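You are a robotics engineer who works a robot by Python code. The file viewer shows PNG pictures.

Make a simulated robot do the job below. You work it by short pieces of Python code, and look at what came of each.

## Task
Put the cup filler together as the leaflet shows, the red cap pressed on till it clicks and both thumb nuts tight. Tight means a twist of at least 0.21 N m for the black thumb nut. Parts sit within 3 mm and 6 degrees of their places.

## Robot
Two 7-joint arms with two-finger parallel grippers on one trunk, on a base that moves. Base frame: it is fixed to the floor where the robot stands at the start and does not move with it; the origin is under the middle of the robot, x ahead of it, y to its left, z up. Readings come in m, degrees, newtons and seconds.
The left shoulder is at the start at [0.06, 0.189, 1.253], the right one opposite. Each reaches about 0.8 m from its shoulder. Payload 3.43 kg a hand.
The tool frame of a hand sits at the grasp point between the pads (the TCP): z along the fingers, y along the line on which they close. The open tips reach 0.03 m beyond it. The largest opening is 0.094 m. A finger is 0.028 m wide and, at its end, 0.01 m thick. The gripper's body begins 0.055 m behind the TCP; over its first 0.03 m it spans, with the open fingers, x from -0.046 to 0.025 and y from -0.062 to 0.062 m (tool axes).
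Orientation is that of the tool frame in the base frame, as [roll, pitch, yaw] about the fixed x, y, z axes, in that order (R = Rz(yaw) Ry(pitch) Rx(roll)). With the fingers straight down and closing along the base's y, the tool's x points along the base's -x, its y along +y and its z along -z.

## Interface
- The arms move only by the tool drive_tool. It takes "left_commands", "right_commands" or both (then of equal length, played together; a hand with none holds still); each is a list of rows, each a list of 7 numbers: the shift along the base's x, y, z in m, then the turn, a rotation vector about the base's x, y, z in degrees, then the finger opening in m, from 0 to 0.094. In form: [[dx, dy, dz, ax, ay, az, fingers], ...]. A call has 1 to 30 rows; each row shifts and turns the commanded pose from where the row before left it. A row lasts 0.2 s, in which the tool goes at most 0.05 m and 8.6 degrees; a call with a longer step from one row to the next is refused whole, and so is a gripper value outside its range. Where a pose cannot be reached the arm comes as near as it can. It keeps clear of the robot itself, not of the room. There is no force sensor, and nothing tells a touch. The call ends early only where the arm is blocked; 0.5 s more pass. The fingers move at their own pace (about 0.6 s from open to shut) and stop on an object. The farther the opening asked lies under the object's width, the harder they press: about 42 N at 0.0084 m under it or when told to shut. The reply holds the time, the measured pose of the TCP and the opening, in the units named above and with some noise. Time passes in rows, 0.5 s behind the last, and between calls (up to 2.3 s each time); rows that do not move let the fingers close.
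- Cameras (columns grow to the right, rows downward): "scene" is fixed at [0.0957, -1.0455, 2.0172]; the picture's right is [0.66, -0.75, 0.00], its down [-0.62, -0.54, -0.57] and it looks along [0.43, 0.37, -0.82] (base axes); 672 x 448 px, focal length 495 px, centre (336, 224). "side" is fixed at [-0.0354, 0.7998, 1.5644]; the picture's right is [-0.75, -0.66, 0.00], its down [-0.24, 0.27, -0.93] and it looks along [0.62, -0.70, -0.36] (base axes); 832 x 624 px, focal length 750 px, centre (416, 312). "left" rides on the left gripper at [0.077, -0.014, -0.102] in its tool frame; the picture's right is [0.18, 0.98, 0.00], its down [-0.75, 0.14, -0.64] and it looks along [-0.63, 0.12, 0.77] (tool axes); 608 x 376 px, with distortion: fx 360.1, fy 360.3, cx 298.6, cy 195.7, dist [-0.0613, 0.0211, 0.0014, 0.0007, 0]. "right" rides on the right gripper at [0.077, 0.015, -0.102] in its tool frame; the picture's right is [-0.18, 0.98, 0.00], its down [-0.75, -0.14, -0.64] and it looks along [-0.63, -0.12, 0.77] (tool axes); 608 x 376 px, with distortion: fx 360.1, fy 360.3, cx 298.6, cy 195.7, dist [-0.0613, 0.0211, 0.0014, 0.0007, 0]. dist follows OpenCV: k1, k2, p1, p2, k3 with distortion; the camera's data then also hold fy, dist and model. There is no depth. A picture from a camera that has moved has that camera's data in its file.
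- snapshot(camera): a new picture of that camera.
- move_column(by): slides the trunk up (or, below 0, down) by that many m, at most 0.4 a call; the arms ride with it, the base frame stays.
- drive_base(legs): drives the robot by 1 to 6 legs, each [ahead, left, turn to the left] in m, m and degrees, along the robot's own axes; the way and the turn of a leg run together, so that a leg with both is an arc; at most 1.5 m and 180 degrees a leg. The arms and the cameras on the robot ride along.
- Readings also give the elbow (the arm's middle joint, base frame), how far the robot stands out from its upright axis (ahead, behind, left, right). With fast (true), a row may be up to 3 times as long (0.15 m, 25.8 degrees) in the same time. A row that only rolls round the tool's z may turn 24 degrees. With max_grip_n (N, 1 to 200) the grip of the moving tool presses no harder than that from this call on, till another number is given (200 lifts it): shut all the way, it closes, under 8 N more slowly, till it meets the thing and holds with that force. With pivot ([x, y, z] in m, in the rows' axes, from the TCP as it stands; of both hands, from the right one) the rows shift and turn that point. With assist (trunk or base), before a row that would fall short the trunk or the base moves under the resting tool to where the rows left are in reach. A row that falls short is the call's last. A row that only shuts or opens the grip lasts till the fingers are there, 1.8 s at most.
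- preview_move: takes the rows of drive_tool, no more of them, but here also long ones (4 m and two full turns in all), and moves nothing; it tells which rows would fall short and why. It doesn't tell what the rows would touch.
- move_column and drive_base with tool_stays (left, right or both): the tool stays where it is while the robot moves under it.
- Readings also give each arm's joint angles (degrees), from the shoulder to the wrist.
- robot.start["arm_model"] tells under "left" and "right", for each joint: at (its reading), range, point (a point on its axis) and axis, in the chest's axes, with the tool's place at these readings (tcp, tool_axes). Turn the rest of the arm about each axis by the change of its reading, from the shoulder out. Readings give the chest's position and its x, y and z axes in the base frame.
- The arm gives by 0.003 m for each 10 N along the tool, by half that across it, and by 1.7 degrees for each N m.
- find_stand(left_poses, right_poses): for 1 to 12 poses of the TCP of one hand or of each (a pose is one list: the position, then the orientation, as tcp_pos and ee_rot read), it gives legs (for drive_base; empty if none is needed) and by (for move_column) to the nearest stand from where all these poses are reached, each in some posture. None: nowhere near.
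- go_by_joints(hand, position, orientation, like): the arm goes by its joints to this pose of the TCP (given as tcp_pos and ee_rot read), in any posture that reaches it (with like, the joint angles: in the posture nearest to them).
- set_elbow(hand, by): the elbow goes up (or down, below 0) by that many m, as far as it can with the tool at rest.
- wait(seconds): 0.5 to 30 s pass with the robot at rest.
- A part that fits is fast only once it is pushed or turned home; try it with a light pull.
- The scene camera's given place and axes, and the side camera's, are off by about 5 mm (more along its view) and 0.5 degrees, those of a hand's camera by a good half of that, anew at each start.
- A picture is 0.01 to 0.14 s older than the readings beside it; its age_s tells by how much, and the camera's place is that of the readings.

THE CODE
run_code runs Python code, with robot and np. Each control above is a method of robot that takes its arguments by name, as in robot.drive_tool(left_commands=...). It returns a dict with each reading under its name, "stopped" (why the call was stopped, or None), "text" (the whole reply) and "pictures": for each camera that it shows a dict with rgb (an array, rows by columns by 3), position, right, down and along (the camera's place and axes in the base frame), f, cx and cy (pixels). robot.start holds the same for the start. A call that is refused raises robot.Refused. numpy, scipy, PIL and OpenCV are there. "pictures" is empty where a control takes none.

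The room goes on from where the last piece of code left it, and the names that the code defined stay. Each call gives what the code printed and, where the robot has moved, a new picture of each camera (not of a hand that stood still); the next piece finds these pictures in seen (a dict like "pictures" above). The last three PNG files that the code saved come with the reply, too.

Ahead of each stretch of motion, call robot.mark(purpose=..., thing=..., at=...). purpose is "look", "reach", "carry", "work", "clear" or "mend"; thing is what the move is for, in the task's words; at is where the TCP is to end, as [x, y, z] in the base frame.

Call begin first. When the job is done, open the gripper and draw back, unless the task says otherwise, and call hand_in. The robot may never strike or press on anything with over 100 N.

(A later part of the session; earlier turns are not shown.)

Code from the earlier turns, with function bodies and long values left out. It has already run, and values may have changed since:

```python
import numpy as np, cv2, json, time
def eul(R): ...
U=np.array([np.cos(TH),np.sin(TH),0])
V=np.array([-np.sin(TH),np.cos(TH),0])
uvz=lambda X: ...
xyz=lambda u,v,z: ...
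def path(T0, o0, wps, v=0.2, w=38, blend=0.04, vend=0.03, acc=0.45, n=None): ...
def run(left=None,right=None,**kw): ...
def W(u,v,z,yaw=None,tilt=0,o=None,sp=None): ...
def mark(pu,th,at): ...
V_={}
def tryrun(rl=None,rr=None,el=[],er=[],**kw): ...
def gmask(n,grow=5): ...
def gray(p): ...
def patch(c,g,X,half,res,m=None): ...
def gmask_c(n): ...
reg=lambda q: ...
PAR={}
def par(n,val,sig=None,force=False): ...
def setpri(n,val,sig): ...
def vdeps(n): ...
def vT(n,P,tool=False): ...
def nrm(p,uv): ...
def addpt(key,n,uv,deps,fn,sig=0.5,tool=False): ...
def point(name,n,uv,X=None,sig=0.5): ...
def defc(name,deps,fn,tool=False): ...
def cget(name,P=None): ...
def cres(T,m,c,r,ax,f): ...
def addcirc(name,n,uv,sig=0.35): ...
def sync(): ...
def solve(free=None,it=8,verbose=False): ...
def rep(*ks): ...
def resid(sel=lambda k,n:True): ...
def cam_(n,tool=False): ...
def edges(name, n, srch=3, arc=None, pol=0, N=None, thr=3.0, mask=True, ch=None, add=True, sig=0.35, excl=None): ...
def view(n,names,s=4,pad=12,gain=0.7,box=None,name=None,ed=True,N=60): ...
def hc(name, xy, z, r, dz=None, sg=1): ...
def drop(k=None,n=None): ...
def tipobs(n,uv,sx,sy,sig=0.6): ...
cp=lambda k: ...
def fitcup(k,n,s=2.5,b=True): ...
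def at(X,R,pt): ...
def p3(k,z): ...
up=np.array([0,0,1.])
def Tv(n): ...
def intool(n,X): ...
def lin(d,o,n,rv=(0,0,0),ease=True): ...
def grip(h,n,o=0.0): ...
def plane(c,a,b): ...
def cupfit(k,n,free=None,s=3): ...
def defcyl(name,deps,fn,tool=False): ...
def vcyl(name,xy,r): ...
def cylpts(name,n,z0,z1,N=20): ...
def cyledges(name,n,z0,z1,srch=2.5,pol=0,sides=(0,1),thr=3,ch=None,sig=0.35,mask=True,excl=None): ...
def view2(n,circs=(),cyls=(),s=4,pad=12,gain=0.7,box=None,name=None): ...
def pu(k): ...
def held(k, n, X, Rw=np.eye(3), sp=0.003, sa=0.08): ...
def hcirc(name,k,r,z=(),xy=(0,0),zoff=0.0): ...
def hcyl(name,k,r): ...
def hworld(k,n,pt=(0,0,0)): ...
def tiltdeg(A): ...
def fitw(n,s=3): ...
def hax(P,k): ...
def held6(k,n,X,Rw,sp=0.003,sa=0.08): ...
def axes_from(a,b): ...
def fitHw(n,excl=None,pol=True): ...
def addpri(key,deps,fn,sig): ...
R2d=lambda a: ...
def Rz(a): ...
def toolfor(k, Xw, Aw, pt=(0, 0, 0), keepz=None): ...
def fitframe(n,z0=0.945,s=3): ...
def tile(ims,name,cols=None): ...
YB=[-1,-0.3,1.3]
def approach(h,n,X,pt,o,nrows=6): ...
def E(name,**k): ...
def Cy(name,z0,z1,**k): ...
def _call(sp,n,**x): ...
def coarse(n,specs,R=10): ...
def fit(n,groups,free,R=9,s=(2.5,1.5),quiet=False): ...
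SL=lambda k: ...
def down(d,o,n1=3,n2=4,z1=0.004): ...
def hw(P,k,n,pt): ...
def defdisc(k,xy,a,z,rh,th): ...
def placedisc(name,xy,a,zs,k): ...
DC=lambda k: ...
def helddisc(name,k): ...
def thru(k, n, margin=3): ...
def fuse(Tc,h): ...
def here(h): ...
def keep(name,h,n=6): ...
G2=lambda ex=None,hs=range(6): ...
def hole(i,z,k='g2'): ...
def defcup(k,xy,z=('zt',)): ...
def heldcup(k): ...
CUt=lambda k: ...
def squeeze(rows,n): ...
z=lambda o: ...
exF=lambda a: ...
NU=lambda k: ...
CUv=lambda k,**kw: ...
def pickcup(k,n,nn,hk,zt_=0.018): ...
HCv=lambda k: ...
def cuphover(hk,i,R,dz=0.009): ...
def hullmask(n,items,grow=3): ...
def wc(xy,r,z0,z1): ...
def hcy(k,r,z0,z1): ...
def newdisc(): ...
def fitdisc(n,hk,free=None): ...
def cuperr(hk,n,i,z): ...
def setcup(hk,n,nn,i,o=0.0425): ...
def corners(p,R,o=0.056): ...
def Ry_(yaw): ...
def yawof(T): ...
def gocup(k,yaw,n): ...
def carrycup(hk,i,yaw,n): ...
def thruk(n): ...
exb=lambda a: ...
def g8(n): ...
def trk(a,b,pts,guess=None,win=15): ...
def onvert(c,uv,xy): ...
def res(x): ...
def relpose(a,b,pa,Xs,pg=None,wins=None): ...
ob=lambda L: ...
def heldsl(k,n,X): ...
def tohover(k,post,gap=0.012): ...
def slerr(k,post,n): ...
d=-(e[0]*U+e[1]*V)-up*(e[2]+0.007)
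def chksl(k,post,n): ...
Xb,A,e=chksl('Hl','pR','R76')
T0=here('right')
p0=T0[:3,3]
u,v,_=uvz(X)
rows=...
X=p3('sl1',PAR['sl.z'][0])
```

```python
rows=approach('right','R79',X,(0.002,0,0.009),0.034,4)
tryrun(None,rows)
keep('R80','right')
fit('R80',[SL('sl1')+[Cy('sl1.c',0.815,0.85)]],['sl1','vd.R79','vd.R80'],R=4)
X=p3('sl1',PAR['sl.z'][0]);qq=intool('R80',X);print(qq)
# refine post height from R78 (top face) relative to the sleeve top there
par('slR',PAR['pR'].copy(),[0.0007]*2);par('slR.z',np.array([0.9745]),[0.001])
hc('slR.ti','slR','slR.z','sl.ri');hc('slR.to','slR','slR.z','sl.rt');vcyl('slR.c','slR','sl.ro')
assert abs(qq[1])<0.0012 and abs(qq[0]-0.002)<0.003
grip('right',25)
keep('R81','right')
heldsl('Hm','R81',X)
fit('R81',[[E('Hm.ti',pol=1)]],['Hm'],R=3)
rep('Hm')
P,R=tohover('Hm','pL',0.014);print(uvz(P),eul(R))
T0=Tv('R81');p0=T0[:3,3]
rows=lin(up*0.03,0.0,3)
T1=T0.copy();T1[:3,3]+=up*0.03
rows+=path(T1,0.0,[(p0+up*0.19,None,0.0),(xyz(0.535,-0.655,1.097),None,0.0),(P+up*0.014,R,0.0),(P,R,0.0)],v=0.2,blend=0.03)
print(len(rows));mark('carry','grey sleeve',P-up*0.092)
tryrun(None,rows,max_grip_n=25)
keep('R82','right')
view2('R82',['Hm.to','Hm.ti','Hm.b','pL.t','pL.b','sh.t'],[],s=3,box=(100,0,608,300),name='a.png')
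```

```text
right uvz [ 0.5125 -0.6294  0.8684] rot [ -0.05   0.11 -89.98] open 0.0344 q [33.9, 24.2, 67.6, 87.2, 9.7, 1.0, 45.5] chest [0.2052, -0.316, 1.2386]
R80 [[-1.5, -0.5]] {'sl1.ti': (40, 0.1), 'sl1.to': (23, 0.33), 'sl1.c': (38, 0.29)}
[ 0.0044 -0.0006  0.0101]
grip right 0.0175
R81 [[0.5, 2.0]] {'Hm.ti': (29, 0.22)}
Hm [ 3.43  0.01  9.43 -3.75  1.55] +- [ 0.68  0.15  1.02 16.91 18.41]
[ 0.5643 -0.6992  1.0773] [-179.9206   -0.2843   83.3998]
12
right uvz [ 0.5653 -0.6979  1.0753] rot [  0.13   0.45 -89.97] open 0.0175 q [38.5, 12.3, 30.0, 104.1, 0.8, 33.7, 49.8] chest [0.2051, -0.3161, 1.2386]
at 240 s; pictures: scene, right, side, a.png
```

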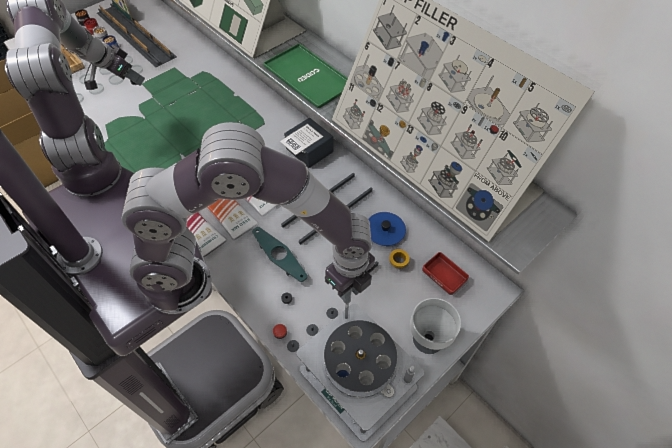

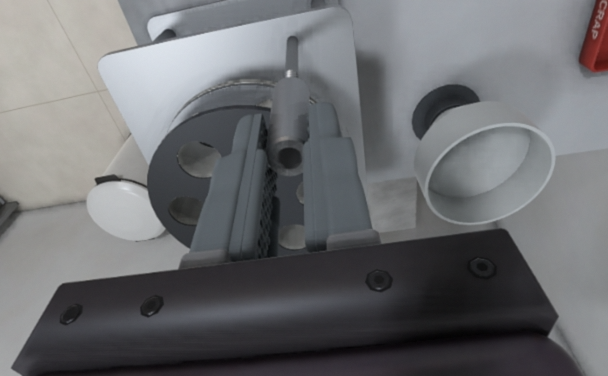

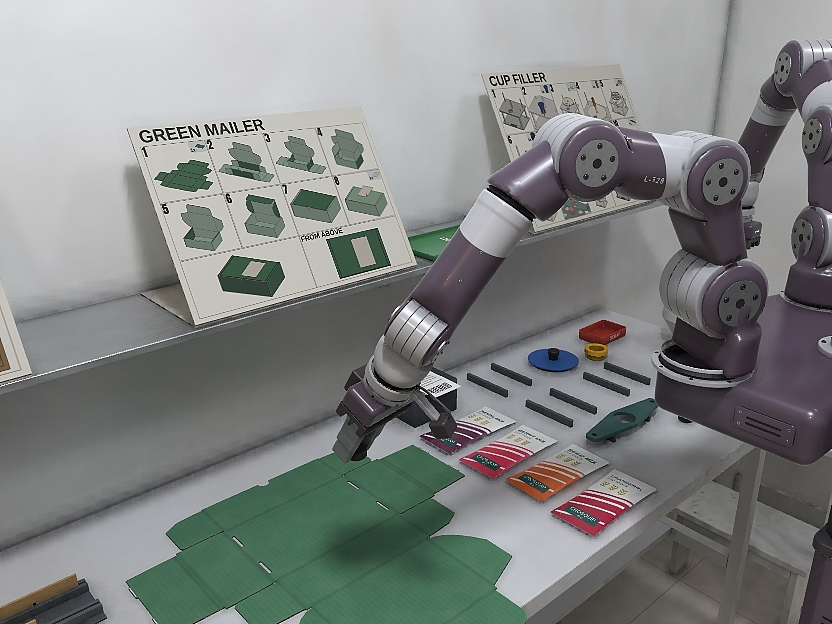

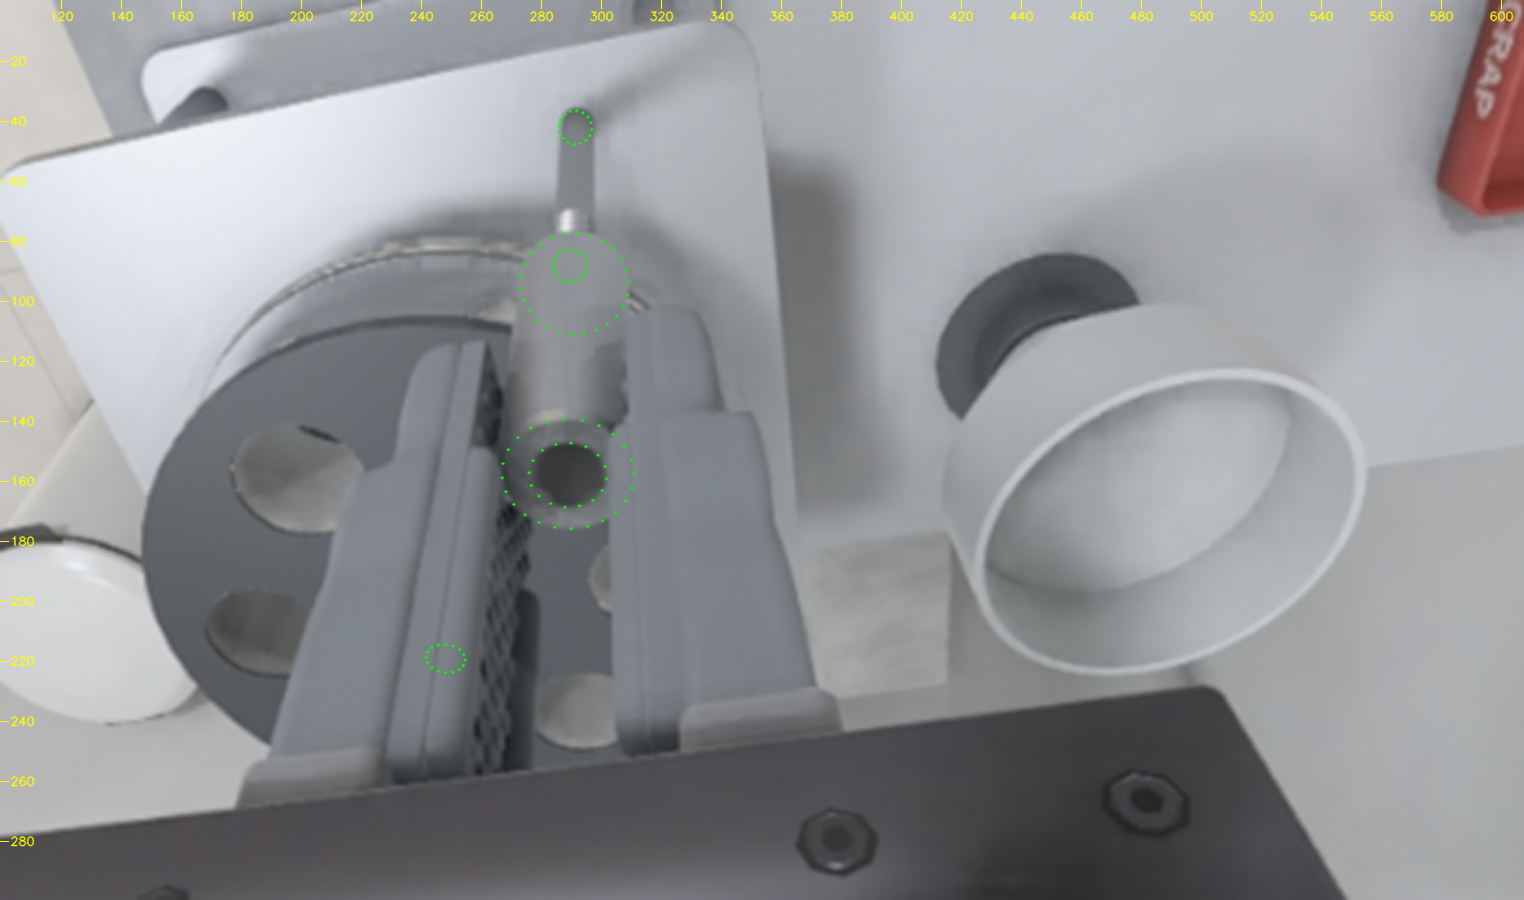

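```python
X,A=hworld('Hk2','R70')
par('K',X[:2].copy(),[0.001]*2);par('K.z',np.array([X[2]]),[0.001]);par('K.a',np.array([np.arctan2(A[1,0],A[0,0])]),[0.01])
rep('pcr');
defc('K.rim',['K','K.z','k.R'],lambda P:(np.r_[P['K'],P['K.z'][0]],P['k.R'][0],None))
defc('K.rimb',['K','K.z','k.R','k.nth'],lambda P:(np.r_[P['K'],P['K.z'][0]+P['k.nth'][0]],P['k.R'][0],None))
for i in range(6):
    defc('K.h%d'%i,['K','K.z','K.a','pcr','k.rh'],lambda P,i=i:(np.r_[P['K']+P['pcr'][0]*np.array([np.cos(P['K.a'][0]+i*np.pi/3),np.sin(P['K.a'][0]+i*np.pi/3)]),P['K.z'][0]],P['k.rh'][0],None))
fit('R82',[[E('Hm.ti',pol=1),E('Hm.b',arc=(0,55),thr=1.5),Cy('Hm.c',-0.052,-0.038,thr=1.5)]],['Hm'],R=2)
fit('R82',[[E('pL.b',arc=(0,70),thr=1.5),Cy('pL.c',0.925,0.975)]],['vd.R82'],R=3)
slerr('Hm','pL','R82')
KS=lambda hs:[E('K.h%d'%i,arc=(0,70),thr=1.5) for i in hs]
fit('R70',[KS([0,4,5])+[E('K.rim',arc=(180,115),pol=1)]],['K','K.z','K.a'],R=2)
fit('R71',[KS([0,3,4,5])+[E('K.rim',arc=(180,115),pol=1)],[E('sh.t')]],['K','K.z','K.a','vd.R71'],R=4)
fit('R82',[KS([2,3,5])+[E('K.rim',arc=(180,115),pol=1)],[E('K.rimb',arc=(0,40),pol=1)]],['K','K.z','K.a','vd.R82'],R=3)
solve();slerr('Hm','pL','R82');rep('Hm','sl.len','vd.R82','pL','zd','K','K.z','K.a')
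view2('R82',['Hm.to','Hm.ti','Hm.b','pL.t','pL.b','K.rim','K.rimb']+['K.h%d'%i for i in range(6)],[],s=6,box=(130,15,380,260),name='a.png')
```

```text
pcr [51.93] +- [0.03]
R82 [[0.0, 0.0]] {'Hm.ti': (30, 0.14), 'Hm.b': (17, 0.36), 'Hm.c': (7, 0.46)}
R82 [[1.0, -1.0]] {'pL.b': (7, 0.1), 'pL.c': (25, 0.1)}
bottom-post top (mm) [ 0.47  1.63 12.7 ] tilt u,v deg [ 0.01 -0.5 ]
R70 [[0.0, 0.0]] {'K.h0': (29, 0.18), 'K.h4': (29, 0.21), 'K.h5': (36, 0.23), 'K.rim': (27, 0.15)}
R71 [[-0.5, 1.0], [-0.5, 0.0]] {'K.h0': (21, 0.41), 'K.h3': (30, 0.39), 'K.h4': (28, 0.42), 'K.h5': (27, 0.44), 'K.rim': (63, 0.32), 'sh.t': (24, 0.63)}
R82 [[0.0, 0.0], [0.0, 0.0]] {'K.h2': (16, 0.81), 'K.h3': (16, 0.36), 'K.h5': (15, 0.45), 'K.rim': (30, 0.23), 'K.rimb': (19, 0.17)}
bottom-post top (mm) [ 0.42  1.54 12.52] tilt u,v deg [-0.02 -0.52]
Hm [3.65 0.03 9.11 2.73 4.22] +- [0.47 0.13 0.7  5.87 2.67]
sl.len [56.18] +- [0.73]
vd.R82 [-0.53 -0.55 -0.15  0.04 -0.05  0.57] +- [0.22 0.22 0.34 0.97 1.01 0.96]
pL [ 480.72 -755.96] +- [0.19 0.2 ]
zd [917.67] +- [0.25]
K [ 418.04 -848.54] +- [0.14 0.19]
K.z [966.87] +- [0.31]
K.a [-117.28] +- [1.15]
at 240 s; pictures: a.png
```

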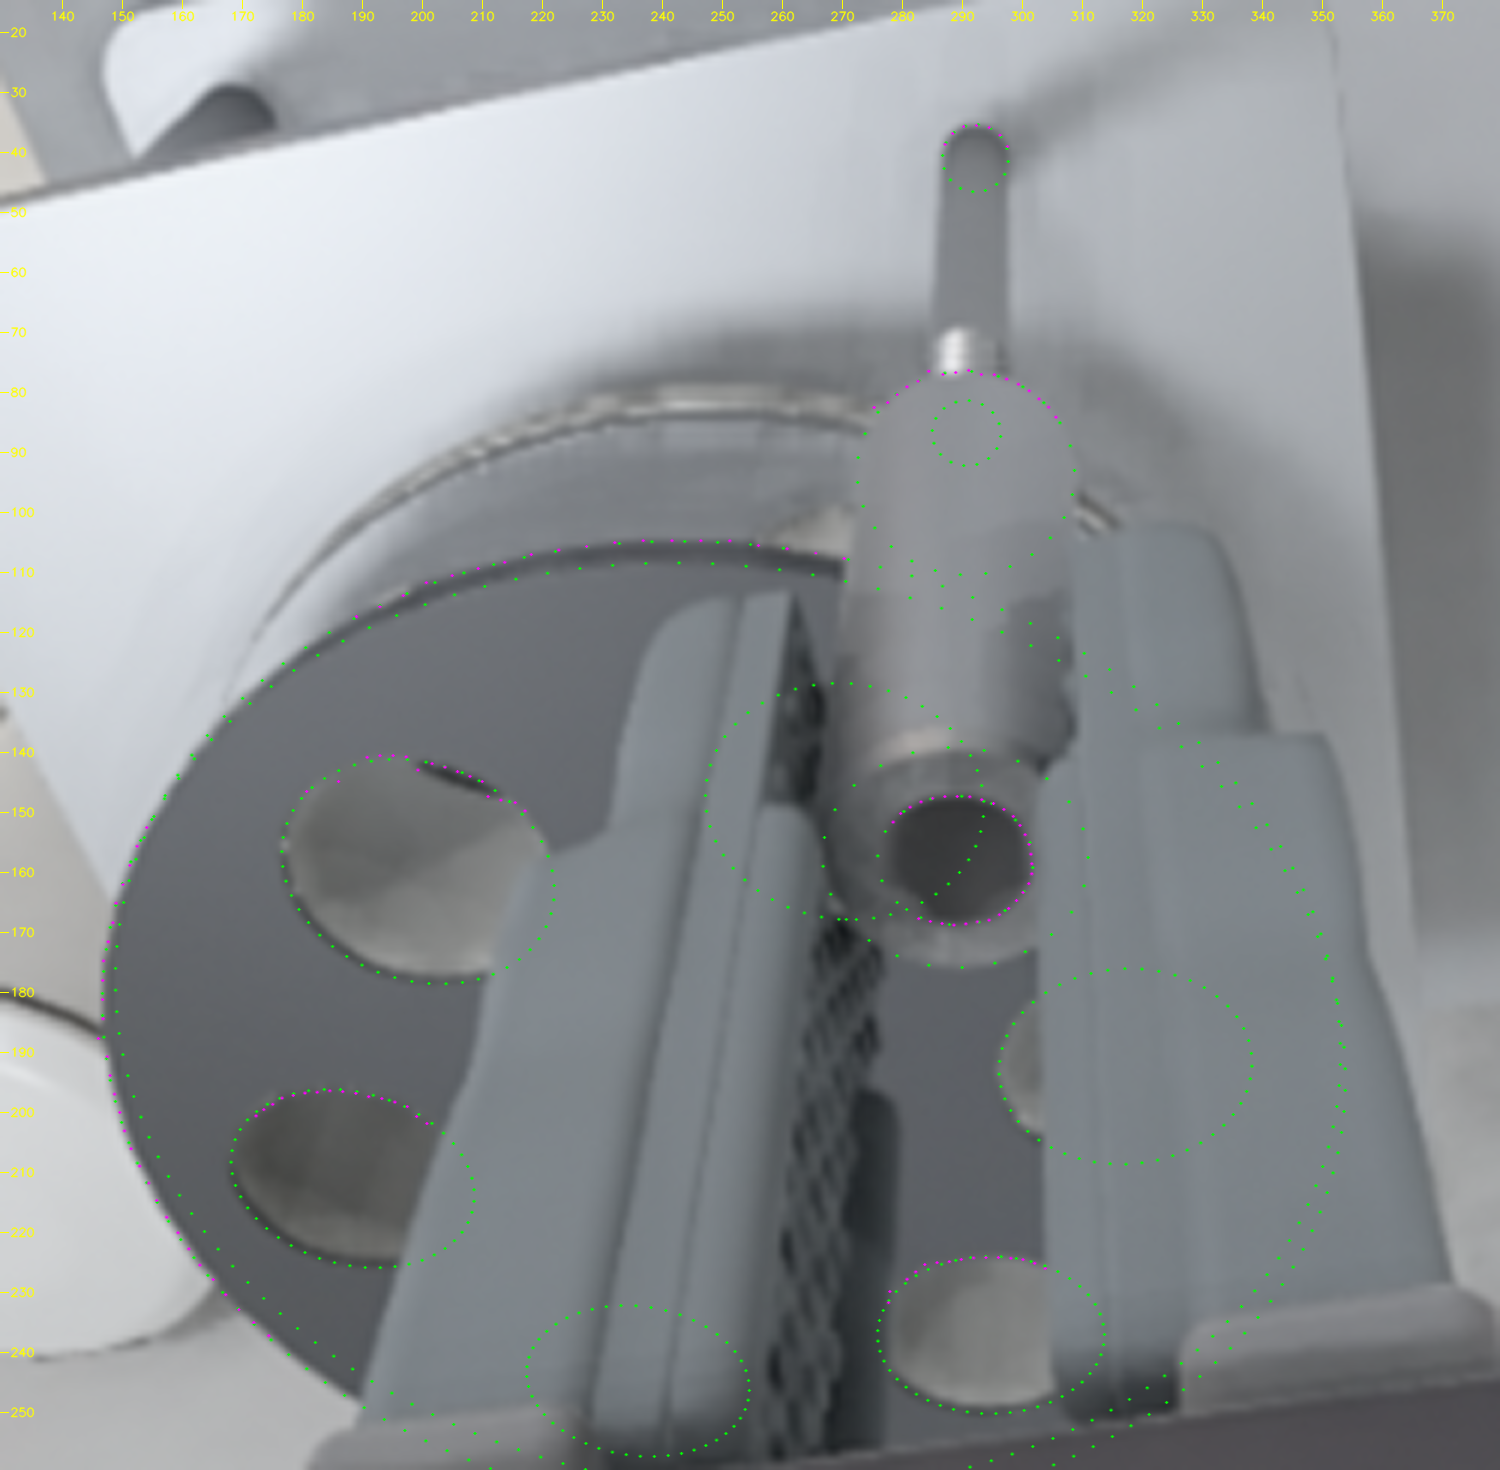

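```python
drop('K.h2','R82')
Xb,A,e=slerr('Hm','pL','R82')
d=-(e[0]*U+e[1]*V)-up*(e[2]+0.005)
rows=down(d,0.0,2,3,0.006)
tryrun(None,rows,max_grip_n=25)
keep('R83','right')
fit('R83',[KS([3,5])+[E('K.rim',arc=(180,115),pol=1)],[E('K.rimb',arc=(0,40),pol=1)]],['vd.R83'],R=5)
Xb,A,e=chksl('Hm','pL','R83');rep('Hm')
```

```text
bottom-post top (mm) [ 0.42  1.54 12.52] tilt u,v deg [-0.02 -0.52]
right uvz [ 0.5645 -0.7006  1.0598] rot [  0.16   0.65 -90.03] open 0.0175 q [39.1, 14.4, 31.2, 103.3, 1.3, 31.6, 48.8] chest [0.2054, -0.3155, 1.2386]
R83 [[1.0, -1.0], [0.5, -1.0]] {'K.h3': (17, 0.38), 'K.h5': (18, 0.66), 'K.rim': (30, 0.16), 'K.rimb': (13, 0.31)}
R83 [[0.0, 0.0]] {'Hm.ti': (30, 0.13)}
R83 [[0.5, 0.0]] {'pL.b': (7, 0.14), 'pL.c': (16, 0.13)}
bottom-post top (mm) [-0.53 -0.69 -2.42] tilt u,v deg [-0.03 -0.69]
Hm [3.67 0.02 9.07 2.52 4.1 ] +- [0.35 0.08 0.54 3.11 1.82]
at 242 s; pictures: scene, right, side, a.png
```

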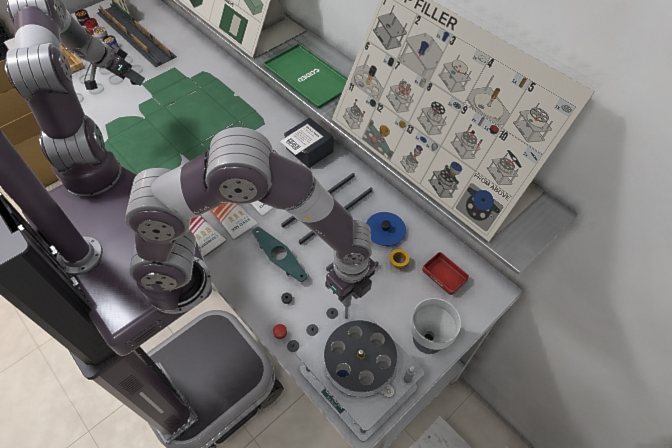

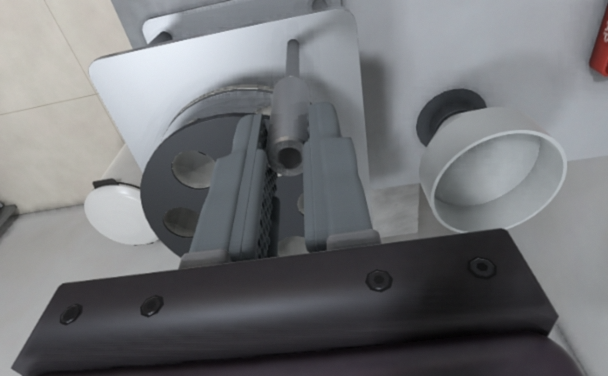

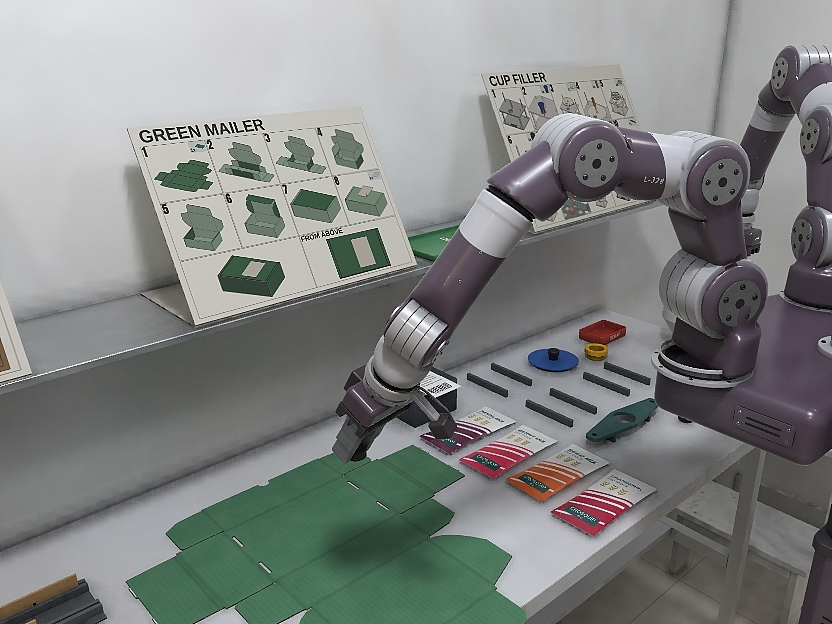

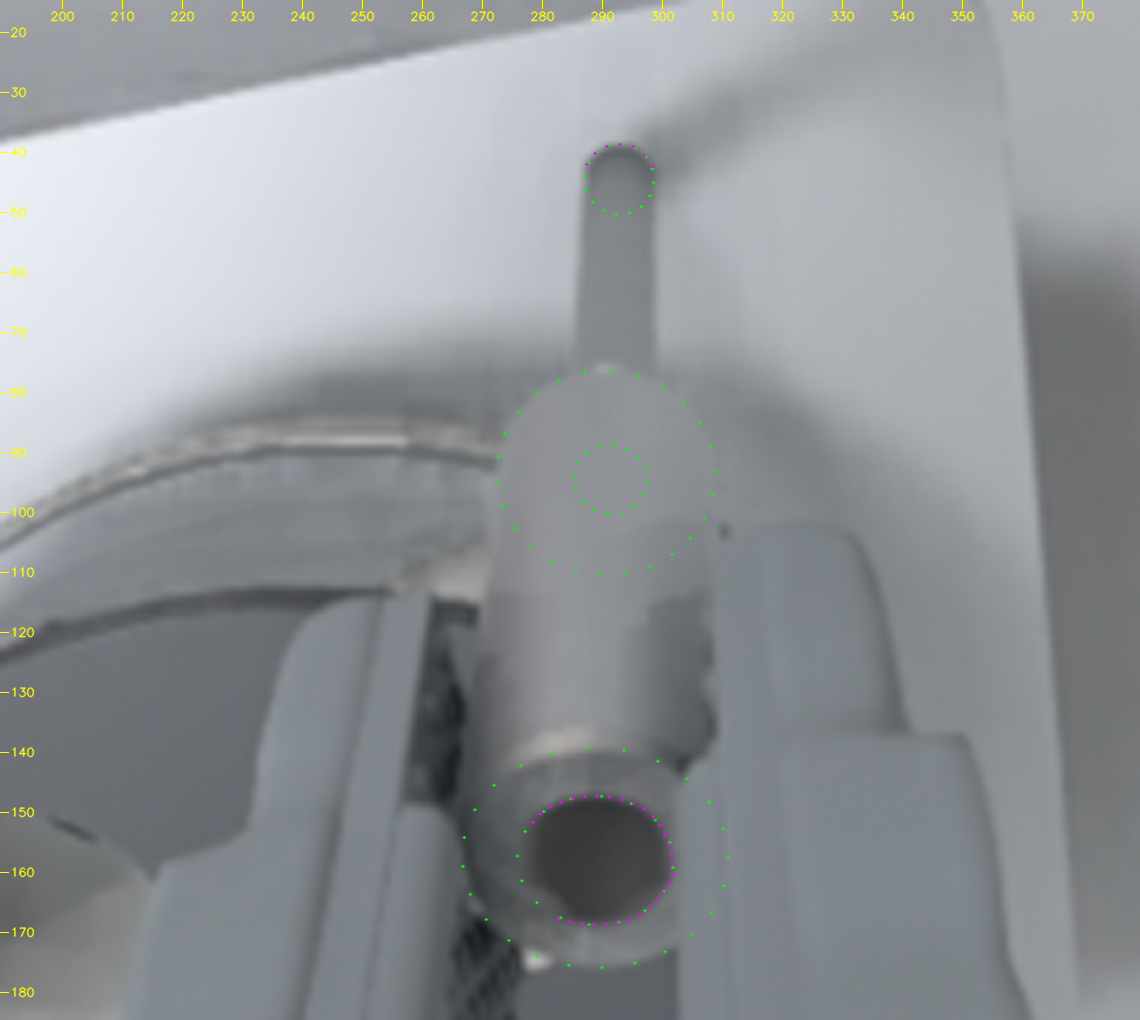

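```python
PAR['post.h'][:]=0.0828;PAR['post.rt'][:]=0.0028
view2('R78',['pR.t','slR.ti','slR.to'],[],s=10,box=(260,130,330,220),name='b.png')
fit('R78',[[E('slR.ti',arc=(90,50),pol=1,thr=1),E('slR.ti',arc=(-90,50),pol=1,thr=1)]],['slR'],R=3) if False else None
fit('R78',[[E('pR.t',arc=(180,70),thr=1.0),Cy('pR.c',0.985,0.995,thr=1.5),Cy('slR.c',0.935,0.97,thr=1.0)]],['post.h','vd.R78','slR'],R=3)
fit('R78',[KS([4,5])+[E('K.rim',arc=(180,115),pol=1)]],['post.h','vd.R78','slR'],R=5)
rep('post.h','vd.R78','post.rt');view2('R78',['pR.t','slR.ti','slR.to','K.rim','K.h4','K.h5'],[],s=4,box=(0,0,330,220),name='a.png')
slerr('Hm','pL','R83')
```

```text
R78 [[0.0, 0.5]] {'pR.t': (11, 0.17), 'pR.c': (16, 0.13), 'slR.c': (37, 0.35)}
R78 [[-1.5, 1.5]] {'K.h4': (34, 0.66), 'K.h5': (17, 0.89), 'K.rim': (20, 0.28)}
post.h [81.95] +- [0.16]
vd.R78 [ 0.08  0.1   0.79 -0.56 -0.78  2.39] +- [0.09 0.06 0.17 1.04 1.06 0.87]
post.rt [2.8] +- [1.]
bottom-post top (mm) [-0.53 -0.69 -4.37] tilt u,v deg [-0.03 -0.69]
at 242 s; pictures: b.png, a.png
```

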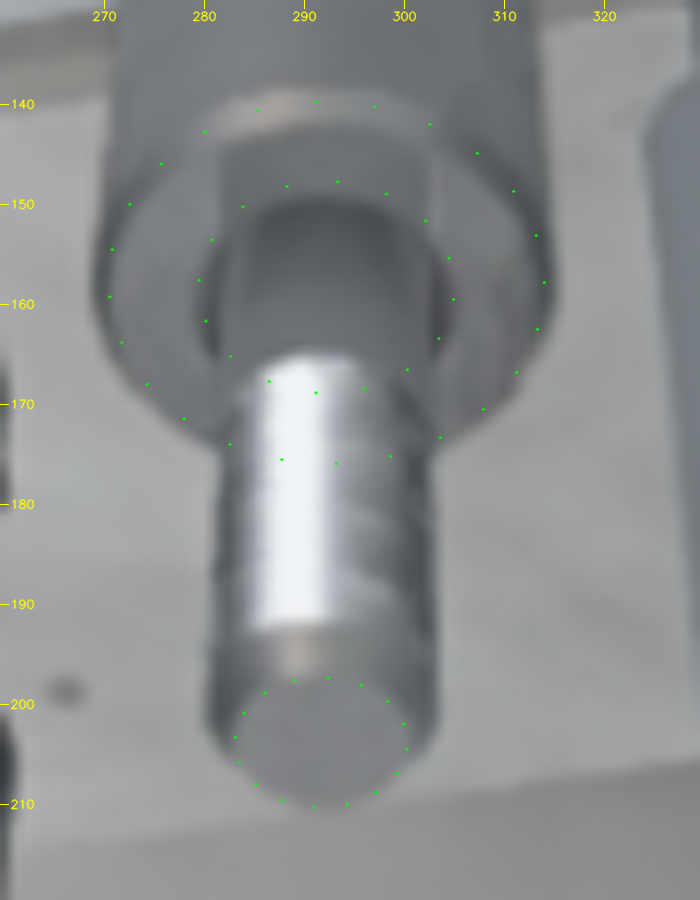

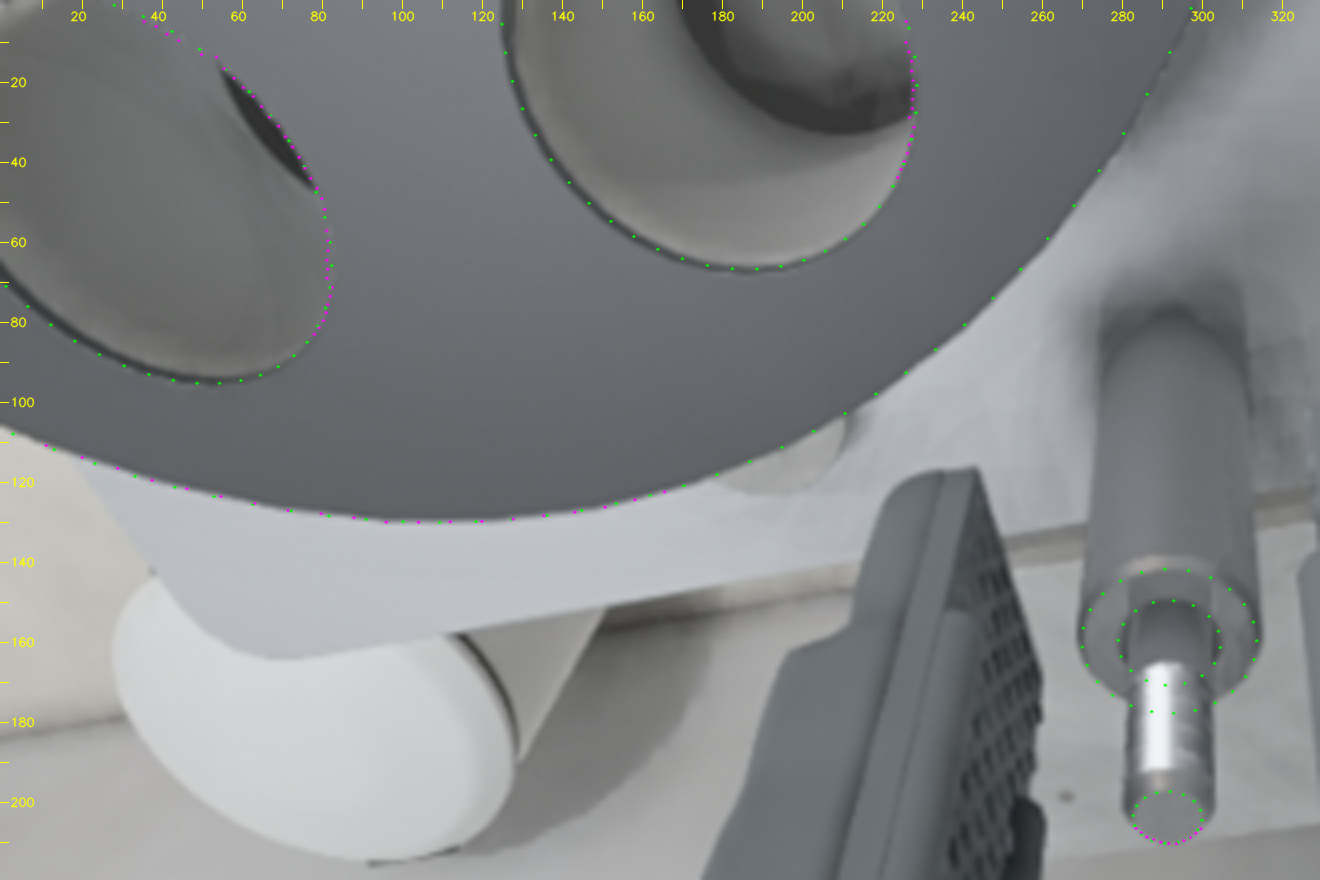

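```python
Xb,A,e=slerr('Hm','pL','R83')
rows=lin(-up*0.012+0.0004*U+0.0006*V,0.0,2,ease=False)+lin(-up*(PAR['post.h'][0]+e[2]-0.0012-0.012),0.0,5,ease=False)
rows=lin(-up*(PAR['post.h'][0]+e[2]-0.0012),0.0,7)
rows[0][0]+=float((0.0004*U+0.0006*V)[0]);rows[0][1]+=float((0.0004*U+0.0006*V)[1])
tryrun(None,rows,max_grip_n=25)
keep('R84','right')
slerr('Hm','pL','R84')
view2('R84',['Hm.to','Hm.ti','Hm.b','pL.t','pL.b'],[],s=4,box=(130,0,420,250),name='a.png')
ims=[]
for n,b in [('R20',(0,0,110,100)),('R35',(70,100,180,200)),('R73',(200,0,330,70)),('R79',(85,0,205,70))]:
    im=np.clip(V_[n]['rgb'],0,255).astype(np.uint8)[b[1]:b[3],b[0]:b[2]];im=(255*(im/255.)**0.6).astype(np.uint8)
    ims.append(cv2.resize(im,None,fx=7,fy=7,interpolation=cv2.INTER_CUBIC))
tile(ims,'b.png',2)
```

```text
bottom-post top (mm) [-0.53 -0.69 -4.37] tilt u,v deg [-0.03 -0.69]
right uvz [ 0.5648 -0.7     0.9851] rot [  0.04   0.48 -89.96] open 0.0175 q [38.7, 24.0, 36.5, 99.2, 1.3, 20.5, 49.1] chest [0.2051, -0.3158, 1.2386]
bottom-post top (mm) [  0.3   -0.07 -79.69] tilt u,v deg [ 0.07 -0.53]
at 243 s; pictures: scene, right, side, a.png, b.png
```

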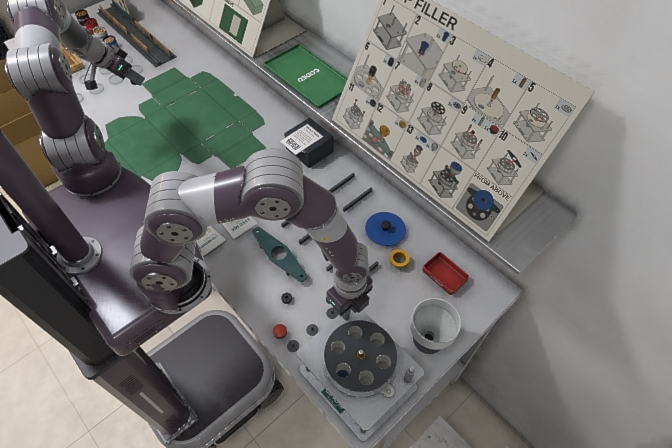

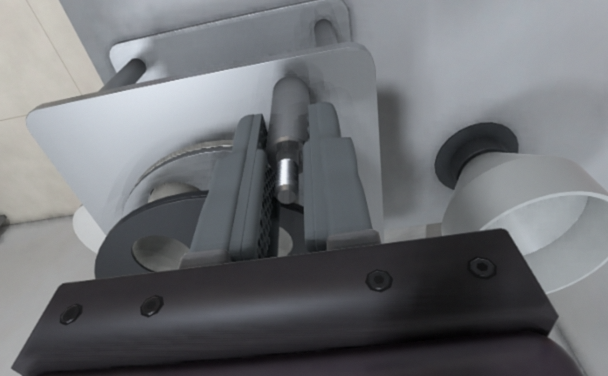

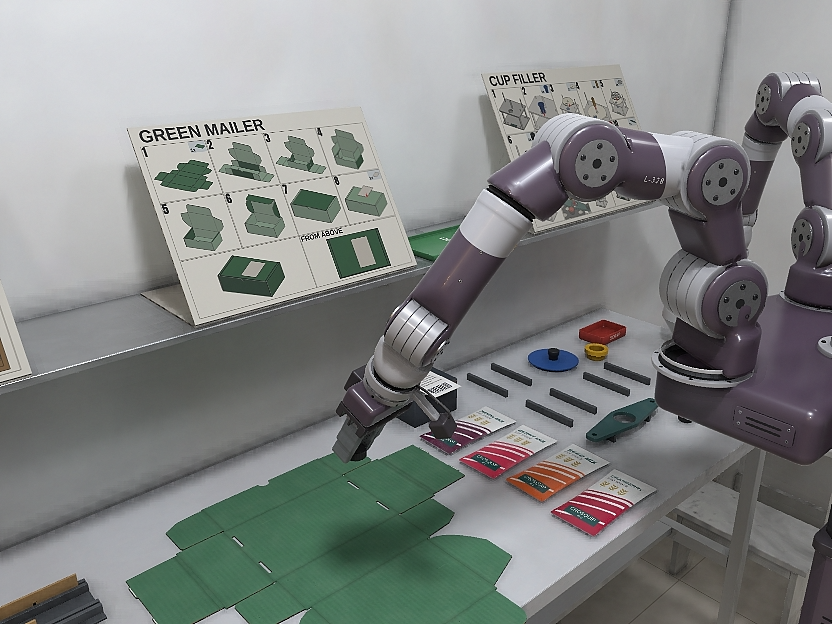

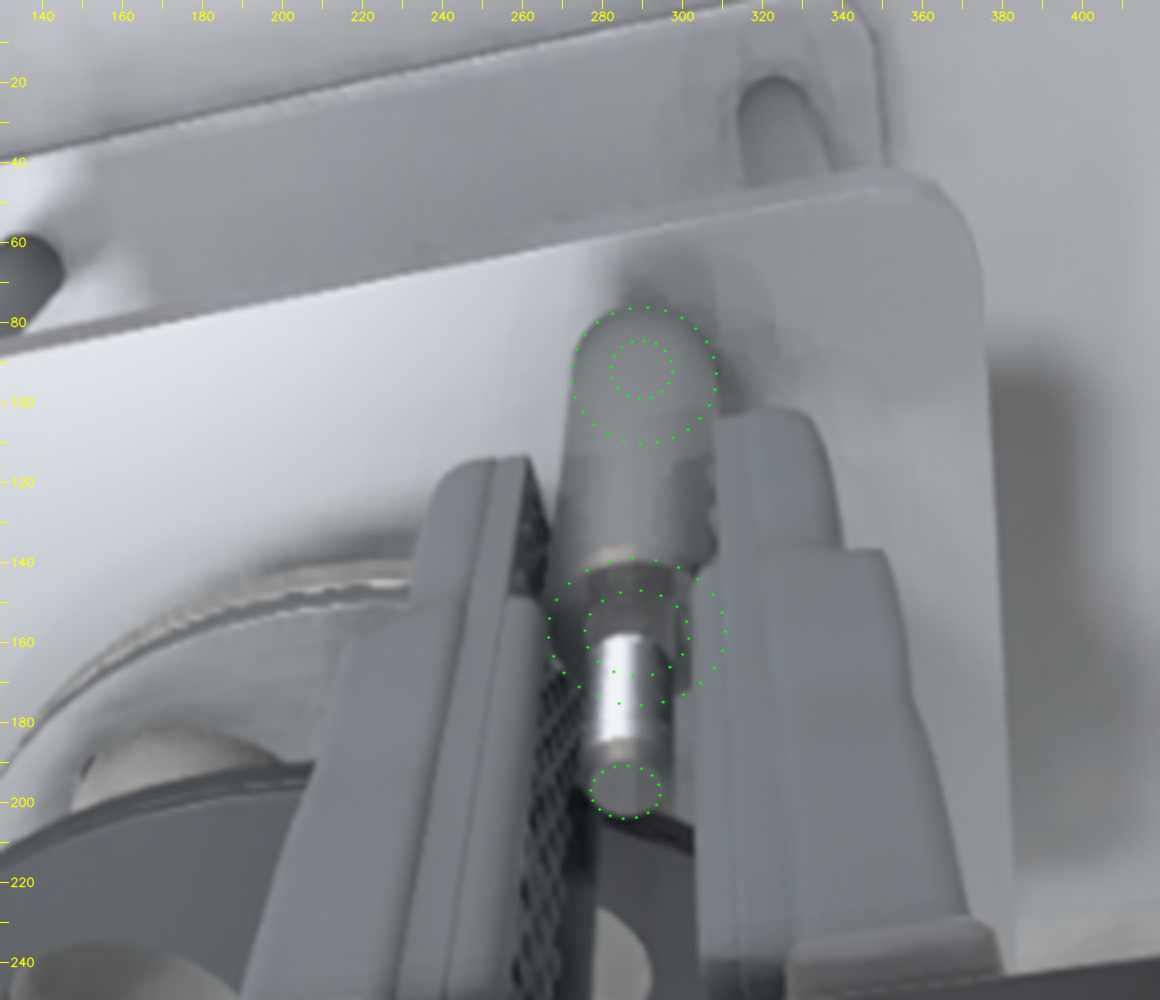

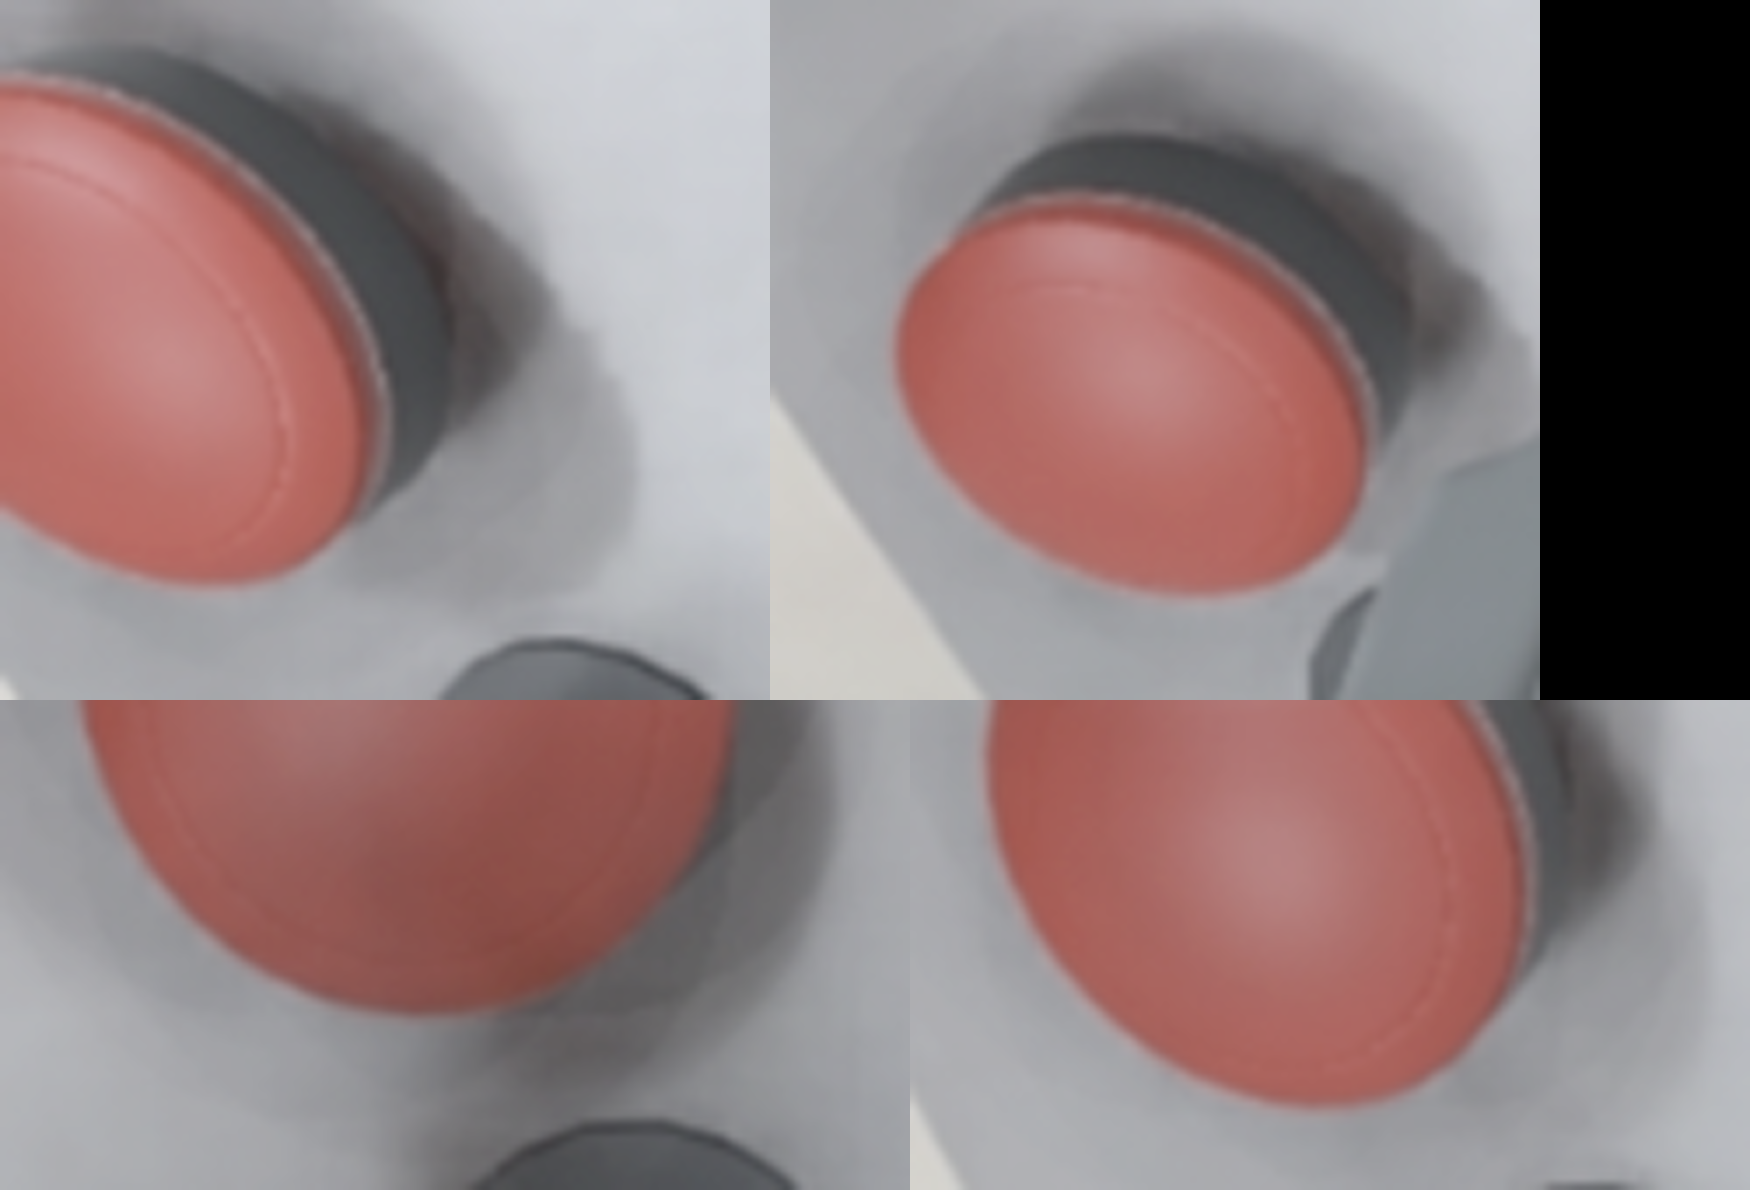

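```python
par('cap',xyz(0.4457,-0.577,0)[:2],[0.005]*2);par('cap.zr',np.array([0.816]),[0.005]);par('cap.rr',np.array([0.018]),[0.003])
par('cap.zb',np.array([0.802]),[0.005]);par('cap.rb',np.array([0.017]),[0.003]);par('cap.zl',np.array([0.813]),[0.005]);par('cap.rl',np.array([0.018]),[0.003])
hc('cap.r','cap','cap.zr','cap.rr');hc('cap.b','cap','cap.zb','cap.rb');hc('cap.l','cap','cap.zl','cap.rl')
RC=np.array([1.0,-0.5,-0.5])
print(YB)
fr=['cap','cap.zr','cap.rr','cap.zb','cap.rb','cap.zl','cap.rl']
for it in range(2):
  for n in ['R35','R20','R79','R73','R80','R72']:
    try: fit(n,[[E('cap.r',arc=(180,90),ch=RC,pol=-1,thr=2)]],fr,R=8 if it==0 else 2)
    except Exception as ex_: print(n,ex_)
rep(*fr);print(pu('cap'))
view2('R35',['cap.r','cap.b','cap.l'],[],s=9,box=(70,100,180,200),name='a.png')
view2('R20',['cap.r','cap.b','cap.l'],[],s=9,box=(0,0,110,100),name='b.png')
```

```text
[-1, -0.3, 1.3]
R35 [[-3.5, 4.5]] {'cap.r': (47, 0.08)}
R20 [[-0.5, -2.5]] {'cap.r': (15, 0.34)}
R79 [[-0.5, 0.5]] {'cap.r': (40, 0.16)}
R73 [[-1.0, 0.5]] {'cap.r': (53, 0.24)}
R80 [[0.5, 0.0]] {'cap.r': (49, 0.25)}
R72 [[0.0, 0.0]] {'cap.r': (35, 0.12)}
R35 [[0.0, 0.5]] {'cap.r': (47, 0.73)}
R20 [[0.0, -0.5]] {'cap.r': (16, 0.35)}
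R79 [[0.0, 0.0]] {'cap.r': (40, 0.17)}
R73 [[0.0, 0.0]] {'cap.r': (53, 0.17)}
R80 [[0.0, 0.0]] {'cap.r': (48, 0.23)}
R72 [[0.0, 0.0]] {'cap.r': (35, 0.12)}
cap [ 375.71 -624.28] +- [0.08 0.06]
cap.zr [819.52] +- [0.18]
cap.rr [17.82] +- [0.08]
cap.zb [802.] +- [5.]
cap.rb [17.] +- [3.]
cap.zl [813.] +- [5.]
cap.rl [18.] +- [3.]
[ 0.445 -0.577]
at 243 s; pictures: a.png, b.png
```

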